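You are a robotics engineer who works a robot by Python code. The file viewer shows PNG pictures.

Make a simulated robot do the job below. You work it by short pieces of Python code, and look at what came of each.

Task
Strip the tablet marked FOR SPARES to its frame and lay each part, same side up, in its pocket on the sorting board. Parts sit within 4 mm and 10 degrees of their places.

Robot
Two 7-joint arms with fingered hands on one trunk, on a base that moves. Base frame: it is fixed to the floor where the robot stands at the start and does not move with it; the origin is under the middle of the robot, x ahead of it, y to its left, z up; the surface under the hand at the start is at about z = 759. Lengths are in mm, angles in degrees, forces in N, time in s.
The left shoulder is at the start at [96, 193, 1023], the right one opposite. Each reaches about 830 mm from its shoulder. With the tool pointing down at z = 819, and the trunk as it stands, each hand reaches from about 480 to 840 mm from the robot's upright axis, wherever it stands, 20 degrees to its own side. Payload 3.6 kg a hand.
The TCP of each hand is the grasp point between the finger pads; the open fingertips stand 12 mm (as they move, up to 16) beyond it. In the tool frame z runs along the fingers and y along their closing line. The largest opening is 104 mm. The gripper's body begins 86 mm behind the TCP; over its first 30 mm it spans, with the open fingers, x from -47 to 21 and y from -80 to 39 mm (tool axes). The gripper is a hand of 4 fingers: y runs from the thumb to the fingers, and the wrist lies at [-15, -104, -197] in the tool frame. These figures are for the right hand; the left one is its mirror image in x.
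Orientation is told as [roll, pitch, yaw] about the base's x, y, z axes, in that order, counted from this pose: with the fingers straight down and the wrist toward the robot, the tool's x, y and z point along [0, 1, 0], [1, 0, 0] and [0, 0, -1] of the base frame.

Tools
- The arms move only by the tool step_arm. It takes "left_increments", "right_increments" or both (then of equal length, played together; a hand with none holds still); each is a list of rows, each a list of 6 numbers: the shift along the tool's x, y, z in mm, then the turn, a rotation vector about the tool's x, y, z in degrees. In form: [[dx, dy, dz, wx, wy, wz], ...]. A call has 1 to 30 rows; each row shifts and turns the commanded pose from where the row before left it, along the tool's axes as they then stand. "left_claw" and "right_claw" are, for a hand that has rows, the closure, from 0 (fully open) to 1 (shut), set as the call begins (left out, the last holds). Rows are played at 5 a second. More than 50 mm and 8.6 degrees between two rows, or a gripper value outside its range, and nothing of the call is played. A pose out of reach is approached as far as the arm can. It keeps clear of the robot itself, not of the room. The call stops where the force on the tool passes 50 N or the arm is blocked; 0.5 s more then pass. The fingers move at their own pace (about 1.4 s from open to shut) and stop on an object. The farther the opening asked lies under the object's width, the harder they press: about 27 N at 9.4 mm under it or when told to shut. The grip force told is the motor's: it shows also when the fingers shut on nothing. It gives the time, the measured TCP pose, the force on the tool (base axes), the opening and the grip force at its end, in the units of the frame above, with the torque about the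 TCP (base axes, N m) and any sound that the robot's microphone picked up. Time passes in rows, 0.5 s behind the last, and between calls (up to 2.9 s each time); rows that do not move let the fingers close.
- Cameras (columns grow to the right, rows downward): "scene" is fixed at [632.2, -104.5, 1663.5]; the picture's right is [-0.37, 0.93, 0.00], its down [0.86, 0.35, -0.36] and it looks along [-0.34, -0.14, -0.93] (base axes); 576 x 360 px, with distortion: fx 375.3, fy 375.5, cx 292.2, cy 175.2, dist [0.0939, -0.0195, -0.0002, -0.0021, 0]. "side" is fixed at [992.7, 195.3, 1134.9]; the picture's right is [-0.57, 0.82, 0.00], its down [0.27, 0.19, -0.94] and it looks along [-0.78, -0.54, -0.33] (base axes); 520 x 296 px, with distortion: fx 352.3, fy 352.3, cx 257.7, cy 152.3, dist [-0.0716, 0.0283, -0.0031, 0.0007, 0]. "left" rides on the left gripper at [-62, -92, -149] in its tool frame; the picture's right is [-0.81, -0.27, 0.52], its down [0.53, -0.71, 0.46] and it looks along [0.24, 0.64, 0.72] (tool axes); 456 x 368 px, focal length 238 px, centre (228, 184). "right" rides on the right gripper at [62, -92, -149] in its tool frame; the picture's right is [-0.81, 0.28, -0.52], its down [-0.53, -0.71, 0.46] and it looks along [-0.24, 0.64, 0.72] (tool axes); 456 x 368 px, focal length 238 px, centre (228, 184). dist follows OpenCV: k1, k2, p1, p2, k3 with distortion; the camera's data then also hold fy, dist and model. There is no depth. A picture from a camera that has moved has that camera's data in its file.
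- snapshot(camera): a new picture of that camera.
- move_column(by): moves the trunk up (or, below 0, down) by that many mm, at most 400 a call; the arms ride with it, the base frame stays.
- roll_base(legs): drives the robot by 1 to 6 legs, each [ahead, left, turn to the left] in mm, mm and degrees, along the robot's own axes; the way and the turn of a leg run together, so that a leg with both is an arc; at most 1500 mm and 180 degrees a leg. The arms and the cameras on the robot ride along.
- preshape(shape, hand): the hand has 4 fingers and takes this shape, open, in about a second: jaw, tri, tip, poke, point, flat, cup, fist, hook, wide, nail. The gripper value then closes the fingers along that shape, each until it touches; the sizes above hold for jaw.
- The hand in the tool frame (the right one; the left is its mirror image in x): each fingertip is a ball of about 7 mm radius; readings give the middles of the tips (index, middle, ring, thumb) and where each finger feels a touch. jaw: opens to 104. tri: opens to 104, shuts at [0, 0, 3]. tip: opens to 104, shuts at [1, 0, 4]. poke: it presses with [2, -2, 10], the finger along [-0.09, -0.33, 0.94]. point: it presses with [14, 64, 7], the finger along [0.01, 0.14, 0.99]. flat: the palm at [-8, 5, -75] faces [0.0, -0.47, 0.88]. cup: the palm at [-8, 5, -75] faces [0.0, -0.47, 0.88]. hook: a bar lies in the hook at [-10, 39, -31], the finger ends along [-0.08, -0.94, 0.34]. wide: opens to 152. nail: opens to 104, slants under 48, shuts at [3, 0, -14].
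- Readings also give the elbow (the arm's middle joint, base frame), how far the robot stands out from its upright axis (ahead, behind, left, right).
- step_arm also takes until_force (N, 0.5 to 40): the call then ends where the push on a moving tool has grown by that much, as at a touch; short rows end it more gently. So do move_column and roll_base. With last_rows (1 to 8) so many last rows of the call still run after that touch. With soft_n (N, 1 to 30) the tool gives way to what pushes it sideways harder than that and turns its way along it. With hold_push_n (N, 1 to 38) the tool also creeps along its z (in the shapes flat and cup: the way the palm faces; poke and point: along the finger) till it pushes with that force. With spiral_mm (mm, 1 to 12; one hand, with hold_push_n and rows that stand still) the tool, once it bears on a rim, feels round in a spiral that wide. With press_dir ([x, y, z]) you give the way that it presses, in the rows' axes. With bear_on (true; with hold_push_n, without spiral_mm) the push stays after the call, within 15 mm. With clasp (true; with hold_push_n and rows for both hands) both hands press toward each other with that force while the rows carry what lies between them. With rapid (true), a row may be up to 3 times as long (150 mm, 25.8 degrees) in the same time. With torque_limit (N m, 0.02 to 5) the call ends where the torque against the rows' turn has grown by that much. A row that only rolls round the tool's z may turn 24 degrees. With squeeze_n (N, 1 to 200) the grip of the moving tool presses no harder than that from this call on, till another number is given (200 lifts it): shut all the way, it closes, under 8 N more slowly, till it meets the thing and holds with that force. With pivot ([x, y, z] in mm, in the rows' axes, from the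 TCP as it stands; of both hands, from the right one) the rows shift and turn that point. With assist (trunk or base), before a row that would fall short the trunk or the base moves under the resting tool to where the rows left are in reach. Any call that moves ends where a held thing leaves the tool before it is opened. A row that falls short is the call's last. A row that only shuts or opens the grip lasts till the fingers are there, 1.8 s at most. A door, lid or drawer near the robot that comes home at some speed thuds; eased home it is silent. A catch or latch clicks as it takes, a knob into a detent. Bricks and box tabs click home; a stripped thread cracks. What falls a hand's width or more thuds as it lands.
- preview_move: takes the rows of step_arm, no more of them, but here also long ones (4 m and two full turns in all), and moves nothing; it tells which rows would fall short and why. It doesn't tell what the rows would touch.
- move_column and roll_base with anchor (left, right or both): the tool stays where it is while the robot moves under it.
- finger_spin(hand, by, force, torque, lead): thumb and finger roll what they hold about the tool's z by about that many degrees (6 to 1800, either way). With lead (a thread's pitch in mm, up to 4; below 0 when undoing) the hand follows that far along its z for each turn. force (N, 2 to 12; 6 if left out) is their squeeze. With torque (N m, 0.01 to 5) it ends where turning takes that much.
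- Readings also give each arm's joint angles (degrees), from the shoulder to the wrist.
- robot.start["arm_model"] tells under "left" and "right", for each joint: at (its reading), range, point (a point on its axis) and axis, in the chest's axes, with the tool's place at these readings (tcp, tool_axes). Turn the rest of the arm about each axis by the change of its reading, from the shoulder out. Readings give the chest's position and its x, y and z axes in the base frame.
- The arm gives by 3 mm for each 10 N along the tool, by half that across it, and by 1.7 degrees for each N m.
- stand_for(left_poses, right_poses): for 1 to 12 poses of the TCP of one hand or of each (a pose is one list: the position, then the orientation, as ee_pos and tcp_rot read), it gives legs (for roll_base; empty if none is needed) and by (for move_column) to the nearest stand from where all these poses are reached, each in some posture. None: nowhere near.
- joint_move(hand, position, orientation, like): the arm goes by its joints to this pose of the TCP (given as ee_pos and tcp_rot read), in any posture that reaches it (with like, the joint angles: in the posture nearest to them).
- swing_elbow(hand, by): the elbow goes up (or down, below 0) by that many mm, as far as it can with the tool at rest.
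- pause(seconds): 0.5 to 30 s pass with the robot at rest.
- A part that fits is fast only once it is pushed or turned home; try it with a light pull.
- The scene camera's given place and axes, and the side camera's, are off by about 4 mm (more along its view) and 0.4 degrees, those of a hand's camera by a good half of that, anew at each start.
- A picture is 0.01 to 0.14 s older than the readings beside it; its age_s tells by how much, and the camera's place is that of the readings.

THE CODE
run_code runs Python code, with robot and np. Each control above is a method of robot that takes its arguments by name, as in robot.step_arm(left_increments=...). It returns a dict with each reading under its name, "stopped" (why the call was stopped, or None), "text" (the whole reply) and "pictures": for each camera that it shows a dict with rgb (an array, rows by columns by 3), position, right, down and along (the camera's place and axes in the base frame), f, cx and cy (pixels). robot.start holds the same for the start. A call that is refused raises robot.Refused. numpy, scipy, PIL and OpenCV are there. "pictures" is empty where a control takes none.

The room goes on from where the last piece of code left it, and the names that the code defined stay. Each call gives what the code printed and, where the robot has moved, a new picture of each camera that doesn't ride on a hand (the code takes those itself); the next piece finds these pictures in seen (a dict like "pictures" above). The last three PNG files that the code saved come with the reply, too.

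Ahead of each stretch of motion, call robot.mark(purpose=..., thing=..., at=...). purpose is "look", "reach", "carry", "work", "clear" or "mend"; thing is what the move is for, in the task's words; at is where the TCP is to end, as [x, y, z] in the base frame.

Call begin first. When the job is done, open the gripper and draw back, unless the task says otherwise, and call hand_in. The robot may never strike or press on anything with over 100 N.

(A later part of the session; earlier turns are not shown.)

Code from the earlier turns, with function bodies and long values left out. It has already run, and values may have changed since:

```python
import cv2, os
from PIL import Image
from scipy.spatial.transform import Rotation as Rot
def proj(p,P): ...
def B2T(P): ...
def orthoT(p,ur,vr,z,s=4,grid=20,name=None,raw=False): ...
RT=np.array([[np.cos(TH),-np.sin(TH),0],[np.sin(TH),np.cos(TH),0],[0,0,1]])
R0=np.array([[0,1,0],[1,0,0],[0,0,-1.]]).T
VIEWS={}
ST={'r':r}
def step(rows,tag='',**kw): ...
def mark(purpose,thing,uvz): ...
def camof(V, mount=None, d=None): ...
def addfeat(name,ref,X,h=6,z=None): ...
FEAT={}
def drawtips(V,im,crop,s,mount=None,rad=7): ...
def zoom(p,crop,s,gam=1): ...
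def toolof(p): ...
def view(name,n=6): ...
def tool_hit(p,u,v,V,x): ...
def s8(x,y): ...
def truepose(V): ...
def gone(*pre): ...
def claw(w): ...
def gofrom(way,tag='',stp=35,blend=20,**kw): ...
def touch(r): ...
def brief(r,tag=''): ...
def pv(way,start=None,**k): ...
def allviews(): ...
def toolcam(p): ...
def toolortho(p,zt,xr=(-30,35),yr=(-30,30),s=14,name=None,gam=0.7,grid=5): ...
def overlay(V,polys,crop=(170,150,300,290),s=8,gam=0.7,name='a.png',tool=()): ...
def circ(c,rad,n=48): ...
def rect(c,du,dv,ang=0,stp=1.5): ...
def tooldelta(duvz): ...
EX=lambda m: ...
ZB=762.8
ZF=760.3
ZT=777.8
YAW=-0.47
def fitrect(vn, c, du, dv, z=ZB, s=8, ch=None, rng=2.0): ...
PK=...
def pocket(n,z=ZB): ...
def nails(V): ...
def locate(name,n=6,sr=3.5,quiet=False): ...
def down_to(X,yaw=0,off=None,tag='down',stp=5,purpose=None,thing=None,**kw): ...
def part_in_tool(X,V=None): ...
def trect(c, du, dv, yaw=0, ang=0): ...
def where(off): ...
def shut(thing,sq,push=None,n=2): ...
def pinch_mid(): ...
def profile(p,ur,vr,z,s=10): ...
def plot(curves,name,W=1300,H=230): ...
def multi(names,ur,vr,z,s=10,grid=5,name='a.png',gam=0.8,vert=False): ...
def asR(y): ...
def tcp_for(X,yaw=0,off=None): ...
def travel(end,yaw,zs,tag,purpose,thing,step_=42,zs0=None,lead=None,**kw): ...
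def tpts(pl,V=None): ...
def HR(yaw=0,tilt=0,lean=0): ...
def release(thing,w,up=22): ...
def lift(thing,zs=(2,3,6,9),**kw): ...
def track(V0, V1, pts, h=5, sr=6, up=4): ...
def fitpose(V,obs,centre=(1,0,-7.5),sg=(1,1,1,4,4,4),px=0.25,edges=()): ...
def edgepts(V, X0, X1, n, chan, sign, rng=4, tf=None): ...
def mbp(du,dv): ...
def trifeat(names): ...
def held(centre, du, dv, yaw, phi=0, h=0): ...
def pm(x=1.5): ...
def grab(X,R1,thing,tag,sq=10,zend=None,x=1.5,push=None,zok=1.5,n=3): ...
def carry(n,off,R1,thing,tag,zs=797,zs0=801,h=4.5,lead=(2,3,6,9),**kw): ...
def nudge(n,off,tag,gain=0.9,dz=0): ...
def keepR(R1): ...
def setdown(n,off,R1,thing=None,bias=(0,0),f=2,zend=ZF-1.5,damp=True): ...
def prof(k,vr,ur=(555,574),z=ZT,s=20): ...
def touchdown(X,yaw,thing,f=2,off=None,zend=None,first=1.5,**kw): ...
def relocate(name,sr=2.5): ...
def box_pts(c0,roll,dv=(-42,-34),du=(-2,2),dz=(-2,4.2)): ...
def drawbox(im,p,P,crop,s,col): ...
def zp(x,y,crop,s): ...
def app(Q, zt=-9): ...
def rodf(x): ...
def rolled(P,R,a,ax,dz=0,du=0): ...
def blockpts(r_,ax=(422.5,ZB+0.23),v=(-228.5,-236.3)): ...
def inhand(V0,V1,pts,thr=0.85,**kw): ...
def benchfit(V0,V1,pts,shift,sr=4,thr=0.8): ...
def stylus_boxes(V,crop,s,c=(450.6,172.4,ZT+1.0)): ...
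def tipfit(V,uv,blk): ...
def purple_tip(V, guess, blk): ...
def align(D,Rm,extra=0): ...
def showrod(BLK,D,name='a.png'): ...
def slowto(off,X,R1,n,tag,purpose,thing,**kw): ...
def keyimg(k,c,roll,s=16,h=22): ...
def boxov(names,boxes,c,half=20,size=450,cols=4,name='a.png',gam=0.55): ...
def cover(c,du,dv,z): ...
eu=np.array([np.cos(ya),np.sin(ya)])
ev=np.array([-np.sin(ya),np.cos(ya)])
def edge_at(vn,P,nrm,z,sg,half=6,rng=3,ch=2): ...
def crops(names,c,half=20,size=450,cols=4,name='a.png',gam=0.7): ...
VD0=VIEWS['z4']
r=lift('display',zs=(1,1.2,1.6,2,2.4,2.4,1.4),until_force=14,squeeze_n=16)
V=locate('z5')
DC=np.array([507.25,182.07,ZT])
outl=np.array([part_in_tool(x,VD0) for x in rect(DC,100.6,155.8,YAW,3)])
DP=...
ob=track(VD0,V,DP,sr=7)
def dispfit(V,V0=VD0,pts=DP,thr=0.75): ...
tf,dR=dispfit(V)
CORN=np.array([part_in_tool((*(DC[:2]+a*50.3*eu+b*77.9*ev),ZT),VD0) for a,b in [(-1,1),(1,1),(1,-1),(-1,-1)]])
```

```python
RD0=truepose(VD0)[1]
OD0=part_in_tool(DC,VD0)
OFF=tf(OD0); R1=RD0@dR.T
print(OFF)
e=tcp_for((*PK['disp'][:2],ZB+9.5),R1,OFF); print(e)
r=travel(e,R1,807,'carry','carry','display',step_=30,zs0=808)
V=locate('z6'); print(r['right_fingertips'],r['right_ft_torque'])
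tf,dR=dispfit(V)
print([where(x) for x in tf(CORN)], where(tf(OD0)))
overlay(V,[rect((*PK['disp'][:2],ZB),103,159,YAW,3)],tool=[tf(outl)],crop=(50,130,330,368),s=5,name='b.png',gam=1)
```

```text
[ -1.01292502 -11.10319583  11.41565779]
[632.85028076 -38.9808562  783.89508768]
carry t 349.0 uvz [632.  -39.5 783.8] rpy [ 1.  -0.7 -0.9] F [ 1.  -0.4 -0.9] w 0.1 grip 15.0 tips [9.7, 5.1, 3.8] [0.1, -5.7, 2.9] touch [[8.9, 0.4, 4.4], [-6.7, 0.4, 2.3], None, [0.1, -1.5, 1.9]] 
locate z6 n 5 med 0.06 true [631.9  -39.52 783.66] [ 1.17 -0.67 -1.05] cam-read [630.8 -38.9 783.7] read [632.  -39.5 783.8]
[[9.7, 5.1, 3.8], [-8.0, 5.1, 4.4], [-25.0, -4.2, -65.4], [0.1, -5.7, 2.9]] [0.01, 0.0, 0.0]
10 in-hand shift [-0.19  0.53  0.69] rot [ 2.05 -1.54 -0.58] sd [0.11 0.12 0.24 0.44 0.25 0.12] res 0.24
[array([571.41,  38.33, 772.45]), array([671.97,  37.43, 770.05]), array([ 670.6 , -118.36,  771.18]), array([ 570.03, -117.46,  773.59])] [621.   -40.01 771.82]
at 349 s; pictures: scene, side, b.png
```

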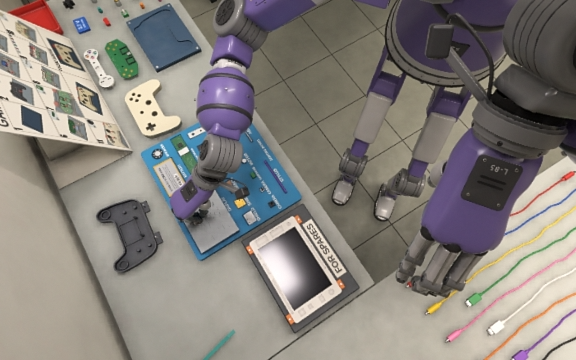

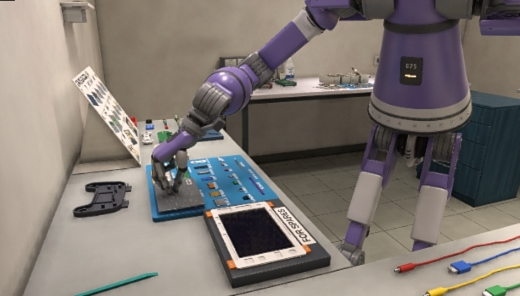

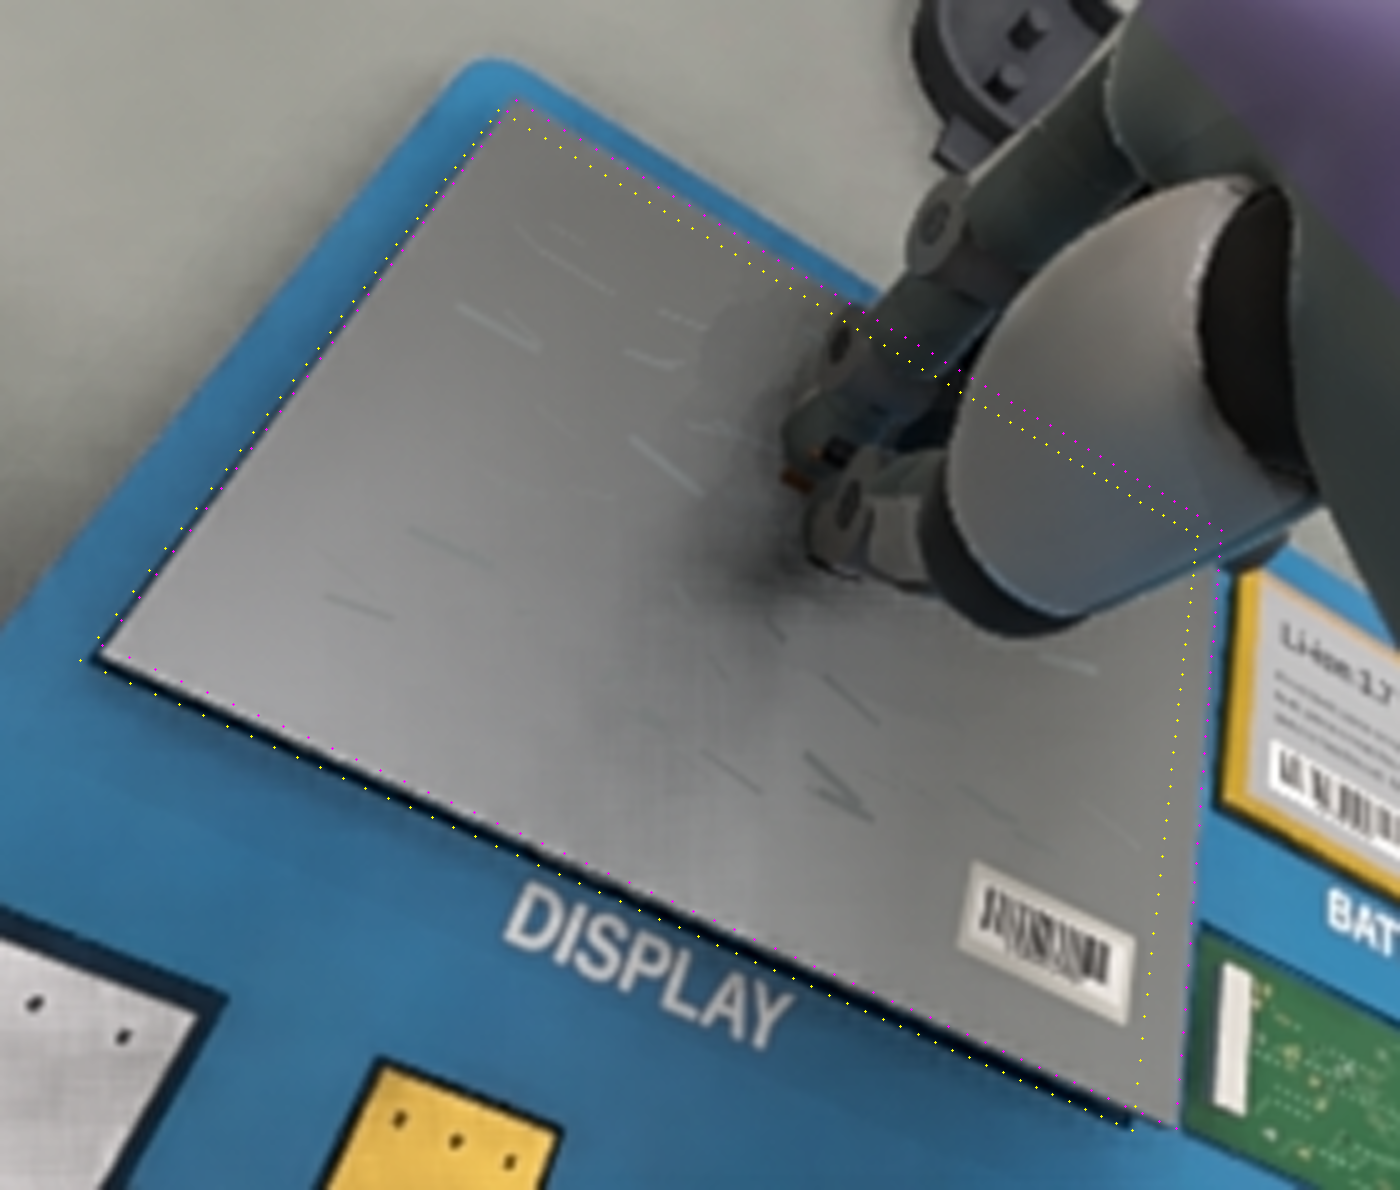

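```python
V5=VIEWS['z5']; V6=VIEWS['z6']
a=zoom(V5['p'],(50,130,330,368),3,1); b=zoom(V6['p'],(50,130,330,368),3,1)
Image.fromarray(np.hstack([a,b])).save('a.png')
print([k for k in FEAT if 'z6' in FEAT[k]['obs']])
multi(['z6','r11'],(510,690),(-175,60),ZB,s=4,grid=10,name='b.png')
```

```text
['bt1', 'bs10', 'bt5_0', 'bt5_1', 'bt5_4']
at 349 s; pictures: a.png, b.png
```

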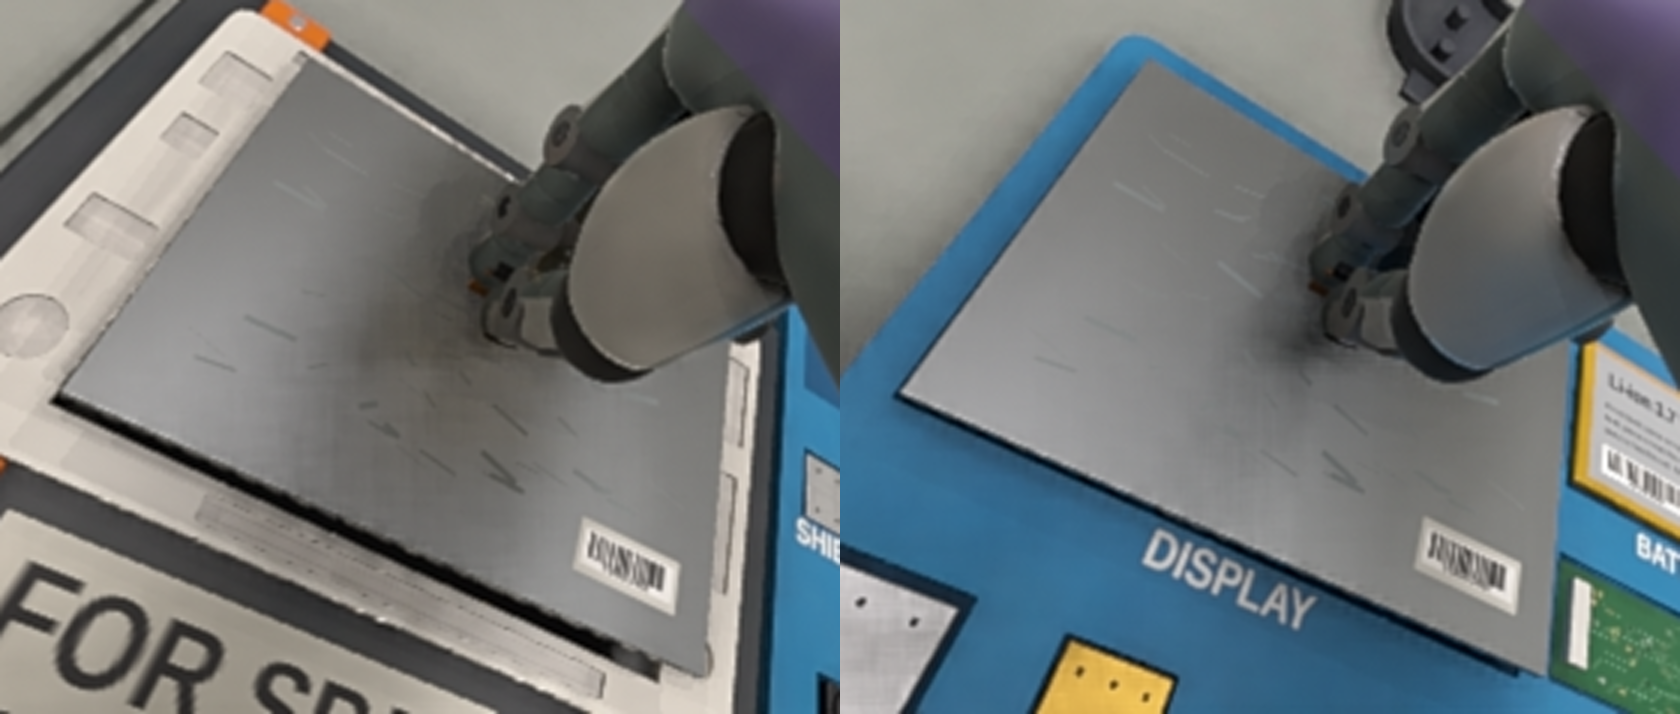

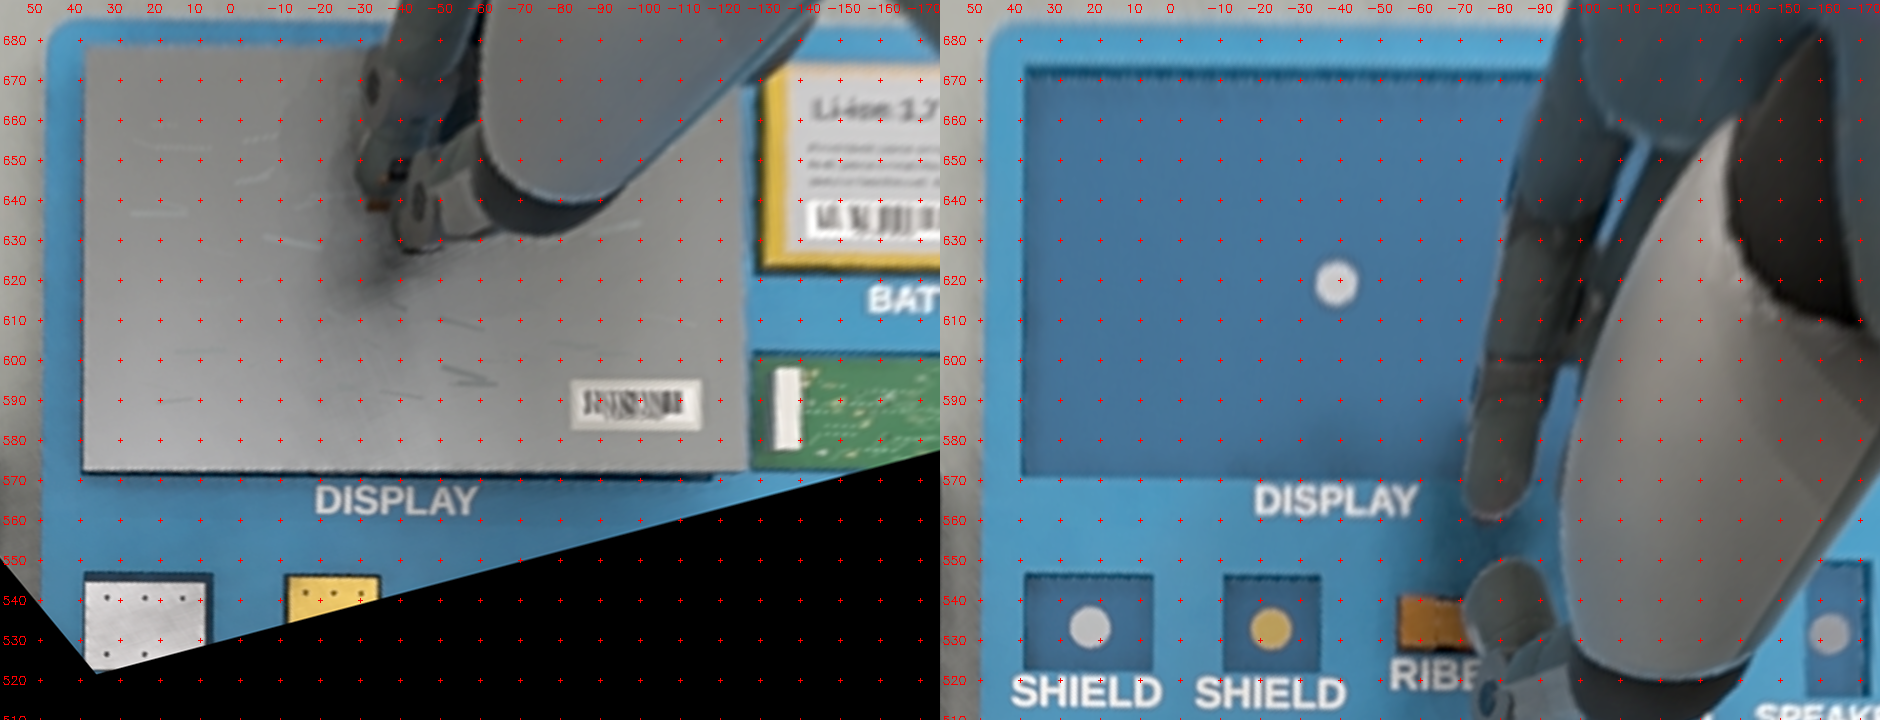

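```python
tf5,dR5=dispfit(V5)
def chroma_edges(V,tfx,show=False):
    c=CORN; ed=[]
    L=lambda a,b,f0,f1:(a+(b-a)*f0,a+(b-a)*f1)
    for (a,b),n in [(L(c[0],c[1],.05,.95),14),(L(c[1],c[2],.03,.36),8),(L(c[3],c[2],.03,.7),10),(L(c[0],c[3],.03,.97),20)]:
        ed+=edge_tool(V,a,b,n,tfx)
    return ed
def edge_tool(V,X0,X1,n,tfx,rng=2.0):
    q=toolcam(V['p']); im=V['p']['rgb'].astype(np.float32)[...,0]; out=[]
    a,b=proj(q,tfx(X0)),proj(q,tfx(X1)); t=(b-a)/np.linalg.norm(b-a); nn=np.array([t[1],-t[0]])
    if (proj(q,tfx(CORN.mean(0)))-a)@nn>0: nn=-nn
    for f in np.linspace(0,1,n):
        X=X0+(X1-X0)*f; uv=proj(q,tfx(X)); ss=np.arange(-rng-1,rng+1.01,.1)
        g=(uv+ss[:,None,None]*nn+np.arange(-2.5,2.6,.5)[None,:,None]*t).astype(np.float32)
        pr=cv2.remap(im,g[...,0],g[...,1],cv2.INTER_CUBIC).mean(1); gr=-np.gradient(pr); i=gr[10:-10].argmax()+10
        w=np.clip(gr[i-9:i+10],0,None)**3; s=(ss[i-9:i+10]*w).sum()/w.sum()
        out.append((X,uv+s*nn,nn,s))
    return out
ed=chroma_edges(V6,tf5); s=np.array([e[3] for e in ed])
print('left',np.round(s[:14],1),'\nfar',np.round(s[14:22],1),'\nright',np.round(s[22:32],1),'\nnear',np.round(s[32:],1))
print([where(x) for x in tf5(CORN)], where(tf5(OD0)))
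C=np.array(PK['disp'][:2])
for vv in (74,60,40,20,-35,-50,-65,-75): print(vv,np.round(edge_at('z6',C-51.5*eu+vv*ev,-eu,ZB,1,half=3,rng=1.5),2),end='; ')
print()
p=camof(V6)
ims=[orthoT(p,(563,583),(30,50),ZB,25,2),orthoT(p,(563,583),(-130,-110),ZB,25,2),orthoT(camof(VIEWS['r11']),(563,583),(30,50),ZB,25,2)]
Image.fromarray(np.hstack(ims)).save('a.png')
for vn in ['z6','r9','r11','g11','f4']:
    print(vn,'board left',[np.round(edge_at(vn,(u,48.5),(0,1),ZB,1,ch=0)[0],2) for u in (580,620,660)],'far',[np.round(edge_at(vn,(684,v),(1,0),ZB,1,ch=0)[0],2) for v in (30,0,-20)])
```

```text
18 in-hand shift [-0.26  0.28  0.17] rot [ 0.84 -1.27 -0.77] sd [0.06 0.06 0.16 0.29 0.17 0.06] res 0.18
left [-0.1 -0.  -0.   0.   0.1  0.1  0.1  0.1  0.2  0.2  0.2  0.2  0.2  0.2] 
far [ 0.  -0.2 -0.1 -0.  -0.   0.  -0.1  0. ] 
right [ 1.2  0.9  0.8  0.7  0.6  0.2  1.7  0.1 -0.3 -0.4] 
near [ 1.1  1.   1.   1.1  0.8  1.   0.9  0.7  0.8  0.6  0.6  0.4  0.5  0.5
  0.5  0.4  0.5  0.3  0.1 -0.2]
[array([571.07,  38.09, 772.02]), array([671.67,  37.51, 771.74]), array([ 670.77, -118.28,  772.17]), array([ 570.18, -117.71,  772.45])] [620.92 -40.1  772.1 ]
74 [  0.   100.44]; 60 [1.000e-02 9.609e+01]; 40 [4.000e-02 9.797e+01]; 20 [4.000e-02 9.543e+01]; -35 [ 0.14 68.2 ]; -50 [ 0.14 69.96]; -65 [ 0.17 80.38]; -75 [ 0.33 79.22]; 
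z6 board left [np.float64(0.97), np.float64(0.64), np.float64(0.19)] far [np.float64(1.31), np.float64(1.11), np.float64(0.85)]
r9 board left [np.float64(0.71), np.float64(0.34), np.float64(-0.12)] far [np.float64(0.61), np.float64(0.12), np.float64(-0.07)]
r11 board left [np.float64(0.63), np.float64(0.22), np.float64(-0.06)] far [np.float64(0.41), np.float64(0.27), np.float64(-0.07)]
g11 board left [np.float64(2.53), np.float64(2.22), np.float64(1.85)] far [np.float64(0.65), np.float64(0.13), np.float64(0.26)]
f4 board left [np.float64(0.59), np.float64(0.27), np.float64(-0.09)] far [np.float64(0.31), np.float64(-0.11), np.float64(-0.04)]
at 349 s; pictures: a.png
```

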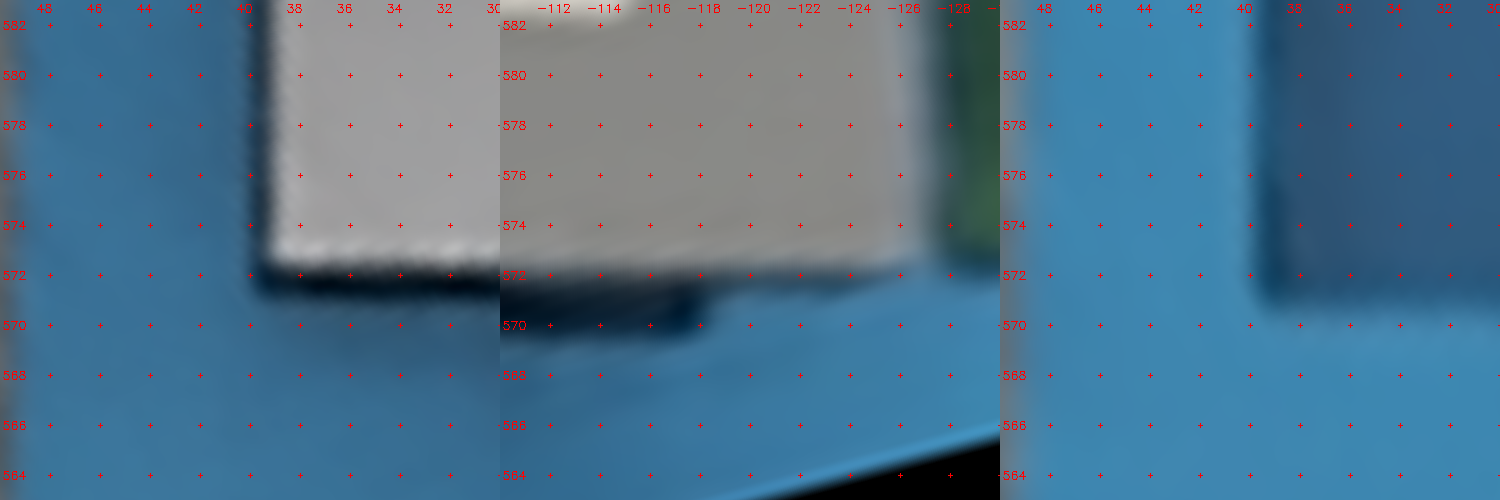

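```python
OFF=tf5(OD0+np.array([-0.2,-0.2,3.2])); print(where(OFF))
r=setdown('disp',OFF,ST['true'][1],'display',f=3,zend=ZF-2.0)
V=locate('z7'); V['skip']=True; print(r['right_fingertips'],r['right_ft_torque'])
print(where(OFF),[where(x) for x in tf5(CORN)])
overlay(V,[rect((*PK['disp'][:2],ZB),103,158.6,YAW,3)],tool=[tf5(outl)],crop=(50,130,330,368),s=5,name='b.png',gam=1)
multi(['z7'],(560,690),(-135,55),ZB,s=7,grid=10,name='a.png')
```

```text
[620.71 -40.3  768.9 ]
set t 351.3 uvz [633.8 -38.2 777.9] rpy [ 1.  -0.7 -0.9] F [0.7 0.4 0.1] w 0.1 grip 15.7 tips [8.1, 4.9, 4.4] [-0.5, -6.7, 1.4] touch [[8.0, 0.8, 4.6], [-7.7, -0.2, 2.8], None, [1.4, -2.2, 2.9]] STOP stopped in row 9 (right hand): the force on the tool changed by as much as was asked; the commanded pose now l
locate z7 n 7 med 0.09 true [633.74 -37.73 777.17] [ 1.18 -0.69 -1.04] cam-read [634.3 -38.4 777.3] read [633.8 -38.2 777.9]
[[8.1, 4.9, 4.4], [-8.1, 4.8, 3.2], [-25.0, -4.2, -65.4], [-0.5, -6.7, 1.4]] [-0.04, 0.0, 0.03]
[622.56 -38.51 762.41] [array([572.9 ,  39.88, 765.53]), array([673.5 ,  39.31, 765.28]), array([ 672.63, -116.48,  765.68]), array([ 572.03, -115.92,  765.93])]
at 351 s; pictures: scene, side, b.png, a.png
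```

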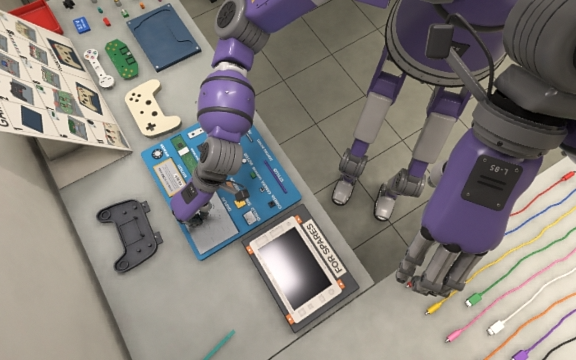

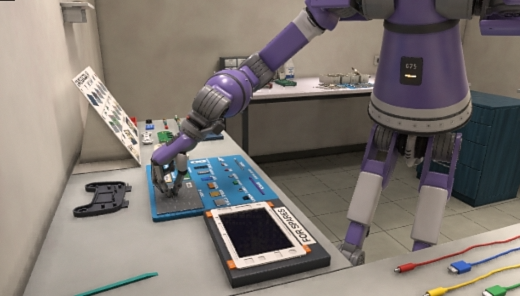

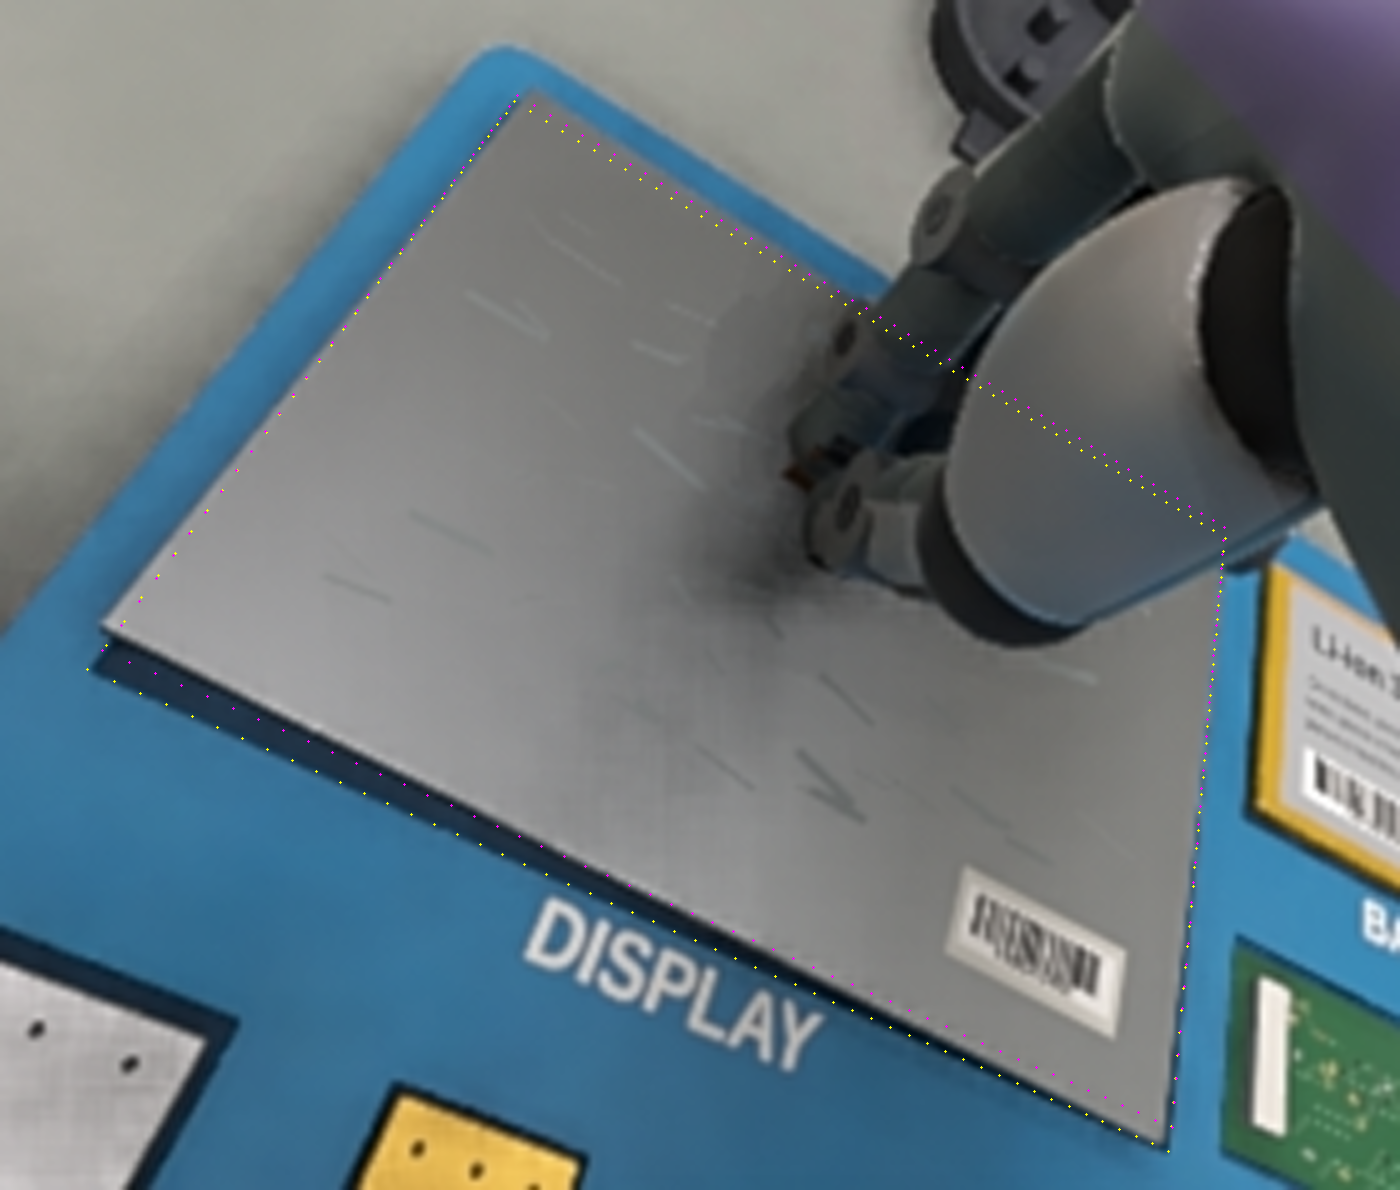

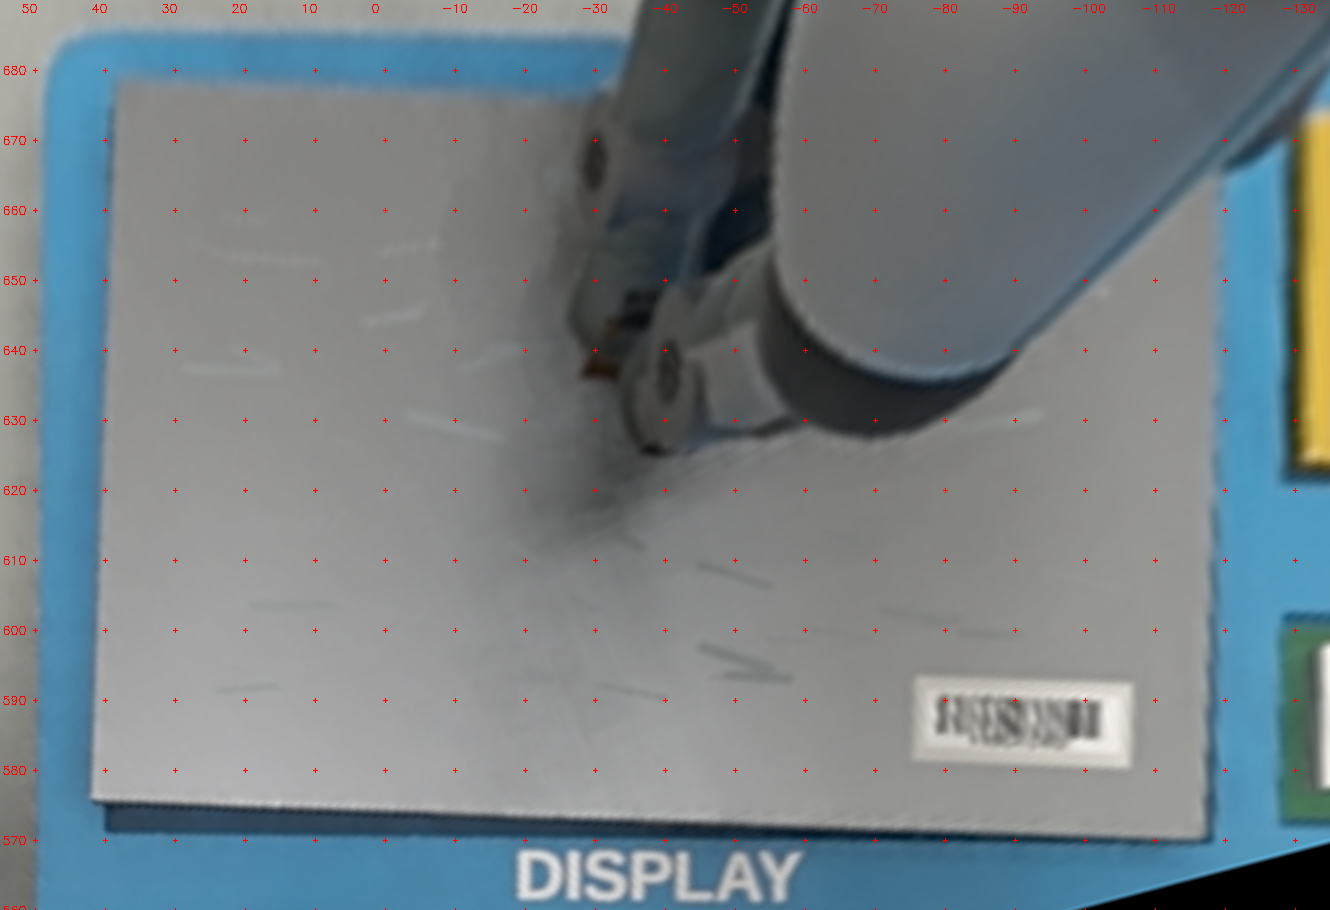

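```python
CORN=np.array([part_in_tool((*(DC[:2]+np.array([-0.2,-0.2])+a*50.5*eu+b*78.15*ev),ZT),VD0) for a,b in [(-1,1),(1,1),(1,-1),(-1,-1)]])
OD0=CORN.mean(0)
DP2=DP[10:15]+[(478.5,168,ZT,11),(485.3,232.5,ZT,11),(473.7,239,ZT,10),(519,191.5,ZT,3)]
def dispfit2(V,tf0=None):
    ob=[o for o in track(VD0,V,DP2,sr=9) if o[2]>0.8]; print(len(ob),end=' ')
    tfx=tf0 or fitpose(V,ob,centre=(0,0,3),sg=(1.5,1.5,1.5,3,3,5),px=0.15)[0]
    for it in range(2):
        ed=[e[:3] for e in chroma_edges(V,tfx)]
        tfx,dRx=fitpose(V,ob,centre=(0,0,3),sg=(1.5,1.5,1.5,3,3,5),px=0.15,edges=ed)
    cs=np.array([where(x) for x in tfx(CORN)]); d=cs[0]+cs[1]-cs[2]-cs[3]
    print(cs.tolist(),'centre',np.round(cs.mean(0),2),'yaw',np.round(-np.degrees(np.arctan2(d[0],d[1])),2))
    return tfx,dRx
tf7,dR7=dispfit2(V)
outl=np.concatenate([np.linspace(CORN[i],CORN[(i+1)%4],40) for i in range(4)])
overlay(V,[rect((*PK['disp'][:2],ZB),103,158.6,YAW,3)],tool=[tf7(outl)],crop=(50,130,330,368),s=5,name='b.png',gam=1)
Ts=ST['true']; ST['true']=truepose(V6); tf6,dR6=dispfit2(V6,tf5); ST['true']=Ts
```

```text
7 in-hand shift [ 0.43 -0.25 -1.54] rot [ 1.26 -0.29  0.69] sd [0.21 0.19 0.57 0.57 0.32 0.14] res 0.19
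in-hand shift [-0.62  0.26 -0.4 ] rot [ 0.95 -0.31  0.82] sd [0.06 0.04 0.09 0.13 0.13 0.05] res 0.12
in-hand shift [-0.62  0.26 -0.39] rot [ 0.95 -0.32  0.82] sd [0.06 0.04 0.09 0.13 0.13 0.05] res 0.12
[[574.64, 41.37, 767.53], [675.58, 38.01, 767.04], [670.37, -118.19, 764.82], [569.42, -114.83, 765.3]] centre [622.5  -38.41 766.17] yaw -1.91
6 in-hand shift [-0.21  0.27 -0.  ] rot [ 0.92 -1.37 -0.9 ] sd [0.06 0.04 0.09 0.16 0.16 0.05] res 0.1
in-hand shift [-0.29  0.26  0.02] rot [ 1.24 -1.   -0.97] sd [0.06 0.04 0.09 0.16 0.16 0.05] res 0.09
[[570.31, 37.93, 772.97], [671.31, 37.71, 771.99], [670.97, -118.59, 771.68], [569.97, -118.37, 772.65]] centre [620.64 -40.33 772.32] yaw -0.12
at 351 s; pictures: b.png
```

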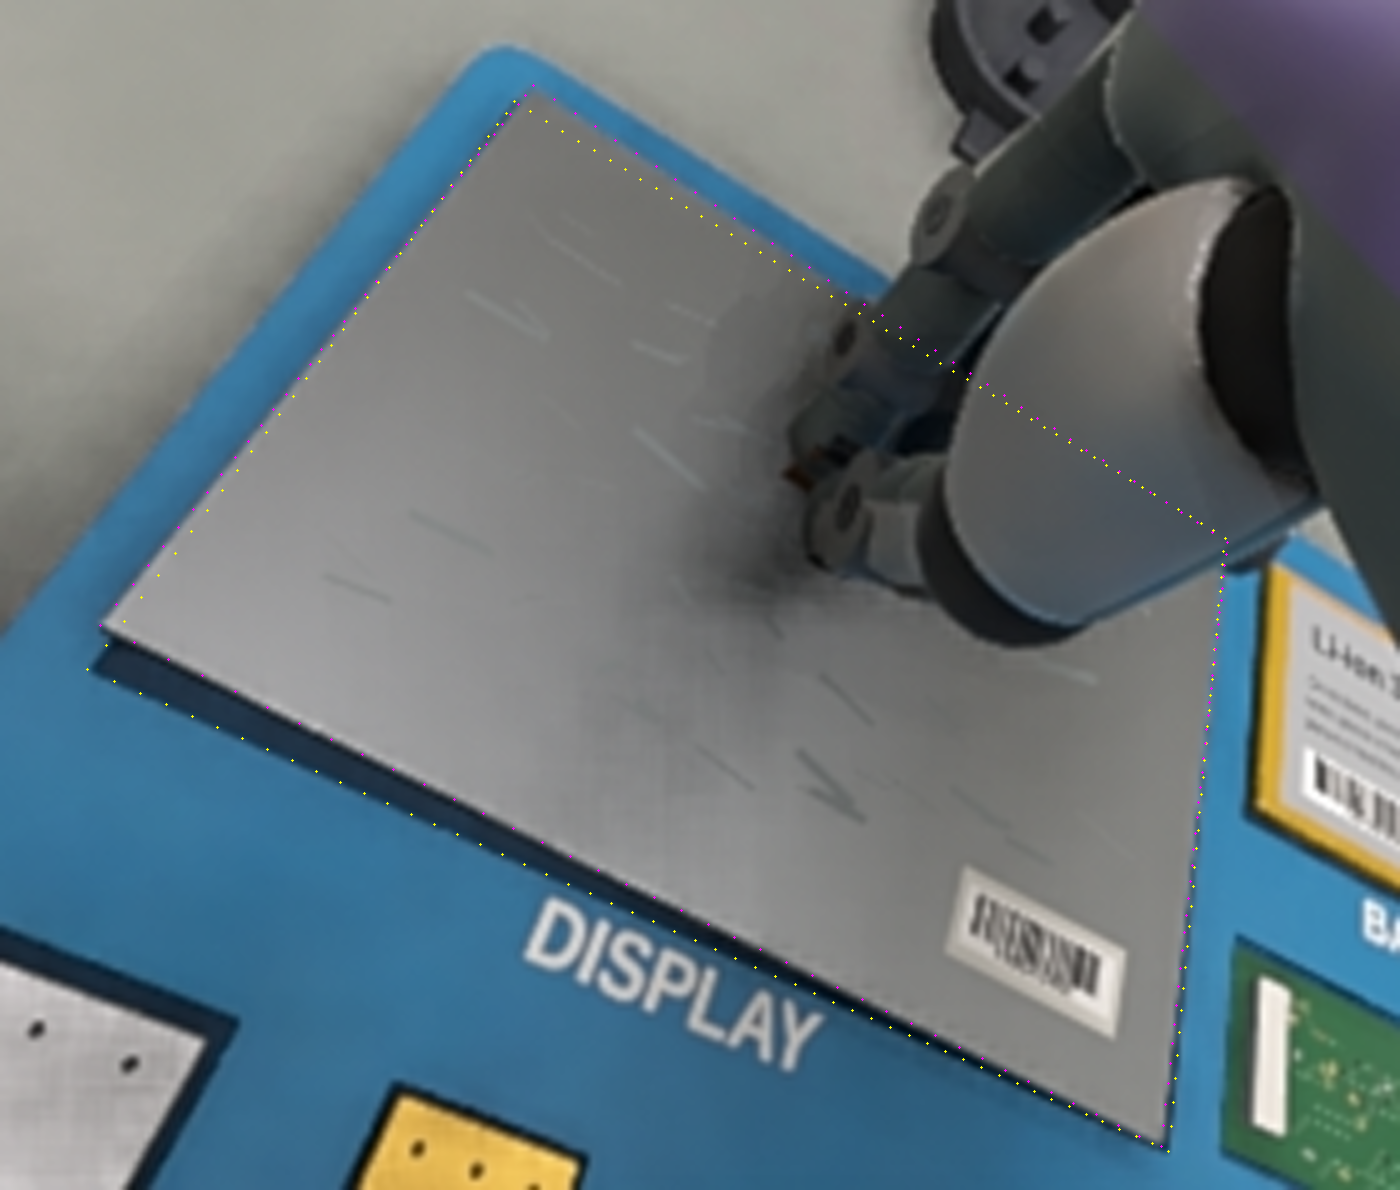

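```python
mark('carry','display',B2T(ST['true'][0])+[-0.6,-1.1,1.2])
r=step([tooldelta((-0.1,-0.2,0.8)),tooldelta((-0.4,-0.7,0.4))],'ease')
V=locate('z8'); V['skip']=True; print(r['right_fingertips'],r['right_ft_torque'])
tf8,dR8=dispfit2(V)
overlay(V,[rect((*PK['disp'][:2],ZB),103,158.6,YAW,3)],tool=[tf8(outl)],crop=(50,130,330,368),s=5,name='b.png',gam=1)
```

```text
ease t 351.7 uvz [632.7 -38.7 776.5] rpy [ 1.  -0.7 -0.9] F [ 0.6 -0.5 -0.6] w 0.1 grip 16.0 tips [8.1, 4.9, 4.4] [-0.5, -6.7, 1.4] touch [[8.0, 0.7, 4.2], [-8.0, -0.3, 3.3], None, [0.8, -2.4, 1.6]] 
locate z8 n 6 med 0.09 true [633.18 -38.59 777.29] [ 1.08 -0.53 -1.04] cam-read [633.3 -39.2 777.5] read [632.7 -38.7 776.5]
[[8.1, 4.9, 4.4], [-8.1, 4.8, 3.2], [-25.0, -4.2, -65.4], [-0.5, -6.7, 1.4]] [-0.01, 0.0, -0.01]
6 in-hand shift [-0.6   0.21 -0.1 ] rot [ 0.98 -0.48  0.93] sd [0.19 0.21 0.41 0.56 0.35 0.18] res 0.07
in-hand shift [-0.61  0.26 -0.42] rot [ 1.13 -0.09  0.96] sd [0.06 0.04 0.09 0.13 0.13 0.05] res 0.07
in-hand shift [-0.6   0.26 -0.43] rot [ 1.11 -0.11  0.97] sd [0.06 0.04 0.09 0.13 0.13 0.05] res 0.06
[[574.22, 40.68, 768.17], [675.15, 37.07, 767.12], [669.54, -119.11, 764.62], [568.61, -115.5, 765.67]] centre [621.88 -39.22 766.4 ] yaw -2.06
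at 352 s; pictures: scene, side, b.png
```

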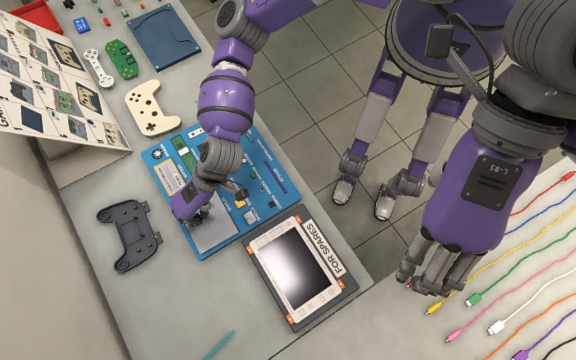

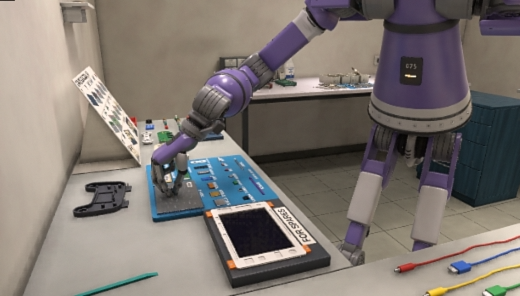

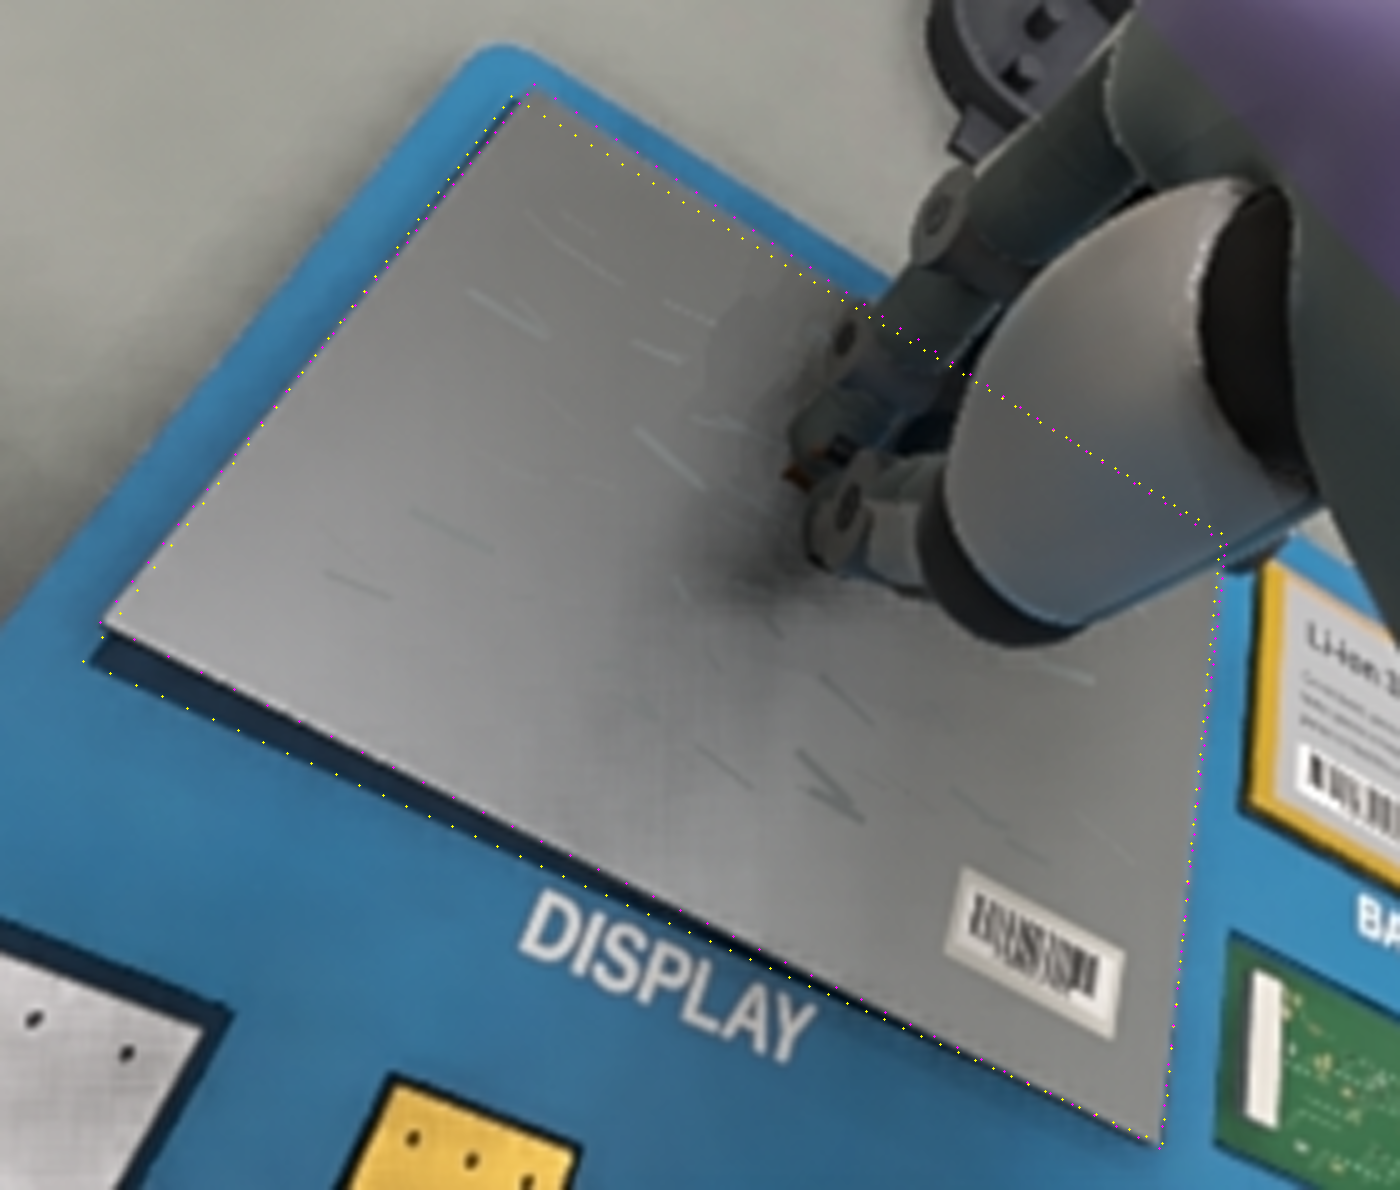

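```python
def rim(vn):
    C=np.array(PK['disp'][:2])
    print('near',[(vv,)+tuple(np.round(edge_at(vn,C-51.5*eu+vv*ev,-eu,ZB,1,half=3,rng=1.5),2).tolist()) for vv in (74,60,40,20,-35,-55,-72)])
    print('left',[(uu,)+tuple(np.round(edge_at(vn,C+79.3*ev+uu*eu,ev,ZB,1,half=1,rng=1.5),2).tolist()) for uu in (-49.5,-30,0,25,35,45)])
    print('board left',[round(float(edge_at(vn,(u,48.5),(0,1),ZB,1,ch=0)[0]),2) for u in (580,620,660)],'far',[round(float(edge_at(vn,(684,v),(1,0),ZB,1,ch=0)[0]),2) for v in (30,0,-20)])
    print('mb left',round(float(edge_at(vn,(587,-127.9),(0,1),ZB,1,half=8)[0]),2),'bat left',round(float(edge_at(vn,(640,-128.6),(0,1),ZB,1,half=8)[0]),2))
for vn in ('z6','z7','z8'): print(vn); rim(vn)
```

```text
z6
near [(74, 0.0, 100.44), (60, 0.01, 96.09), (40, 0.04, 97.97), (20, 0.04, 95.43), (-35, 0.14, 68.2), (-55, 0.17, 70.71), (-72, 0.27, 81.0)]
left [(-49.5, -0.17, 85.5), (-30, -0.02, 66.68), (0, 0.16, 42.8), (25, 0.33, 31.27), (35, 0.33, 29.87), (45, 0.37, 24.02)]
board left [0.97, 0.64, 0.19] far [1.31, 1.11, 0.85]
mb left 0.55 bat left -0.13
z7
near [(74, 0.12, 95.03), (60, 0.19, 90.43), (40, 0.21, 83.28), (20, 0.21, 81.7), (-35, 0.21, 79.54), (-55, 0.4, 92.51), (-72, 0.63, 70.98)]
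left [(-49.5, -0.11, 93.08), (-30, 0.25, 8.98), (0, 1.62, 17.86), (25, 0.93, 16.92), (35, 0.51, 26.31), (45, 0.27, 42.17)]
board left [1.26, 0.72, 0.38] far [1.41, 1.19, 0.84]
mb left 0.12 bat left -0.03
z8
near [(74, 0.18, 91.68), (60, 0.2, 84.98), (40, 0.22, 85.0), (20, 0.21, 87.88), (-35, 0.4, 77.44), (-55, 0.85, 48.01), (-72, 1.37, 63.93)]
left [(-49.5, -0.3, 88.56), (-30, 1.68, 18.44), (0, 0.82, 18.76), (25, 0.07, 47.65), (35, -0.08, 63.15), (45, -0.21, 69.79)]
board left [1.03, 0.53, 0.14] far [0.8, 0.54, 0.37]
mb left 0.29 bat left 0.19
at 352 s; pictures: none, as the robot has not moved
```

```python
OFF=tf8(OD0); R1=RD0@dR8.T
print(np.round(Rot.from_matrix(RT.T@R1@R0.T).as_euler('xyz',degrees=True),2))
r=slowto(OFF,(621.8,-39.6,767.3),R1,4,'square','carry','display')
V=locate('z9'); V['skip']=True; print(r['right_fingertips'],r['right_ft_torque'])
tf9,dR9=dispfit2(V); rim('z9')
overlay(V,[rect((*PK['disp'][:2],ZB),103,158.6,YAW,3)],tool=[tf9(outl)],crop=(50,130,330,368),s=5,name='b.png',gam=1)
```

```text
[ 0.15 -1.11  0.55]
square t 353.0 uvz [634.  -38.6 778.5] rpy [ 0.7 -1.5  0.1] F [-0.2  0.1 -1. ] w 0.1 grip 16.3 tips [9.6, 5.3, 4.1] [-0.5, -6.7, 1.4] touch [[9.5, 0.5, 4.0], [-7.7, 0.9, 2.9], None, [0.7, -1.5, 1.9]] 
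locate z9 n 6 med 0.06 true [633.28 -38.69 779.79] [ 0.81 -1.27  0.2 ] cam-read [632.9 -38.8 780.1] read [634.  -38.6 778.5]
[[9.6, 5.3, 4.1], [-8.1, 4.8, 3.2], [-25.0, -4.2, -65.4], [-0.5, -6.7, 1.4]] [-0.01, -0.01, 0.0]
7 in-hand shift [ 0.57  0.24 -0.62] rot [ 1.25 -0.96 -0.44] sd [0.15 0.15 0.41 0.39 0.32 0.13] res 0.1
in-hand shift [ 0.03  0.45 -0.39] rot [ 0.77 -0.76 -0.46] sd [0.06 0.04 0.09 0.14 0.13 0.04] res 0.1
in-hand shift [ 0.03  0.44 -0.4 ] rot [ 0.77 -0.75 -0.47] sd [0.06 0.04 0.09 0.13 0.13 0.04] res 0.1
[[571.06, 38.25, 768.23], [672.05, 39.32, 769.13], [673.72, -116.97, 769.11], [572.73, -118.05, 768.21]] centre [622.39 -39.36 768.67] yaw 0.61
near [(74, 0.05, 110.88), (60, 0.03, 108.98), (40, 0.11, 94.17), (20, 0.2, 89.02), (-35, 0.31, 60.82), (-55, 0.4, 61.49), (-72, 0.4, 69.74)]
left [(-49.5, -0.2, 106.23), (-30, 0.09, 73.35), (0, 0.59, 26.88), (25, 1.27, 14.93), (35, 1.48, 15.29), (45, 1.57, 14.66)]
board left [1.27, 0.78, 0.35] far [1.3, 0.91, 0.84]
mb left 0.2 bat left -0.06
at 353 s; pictures: scene, side, b.png
```

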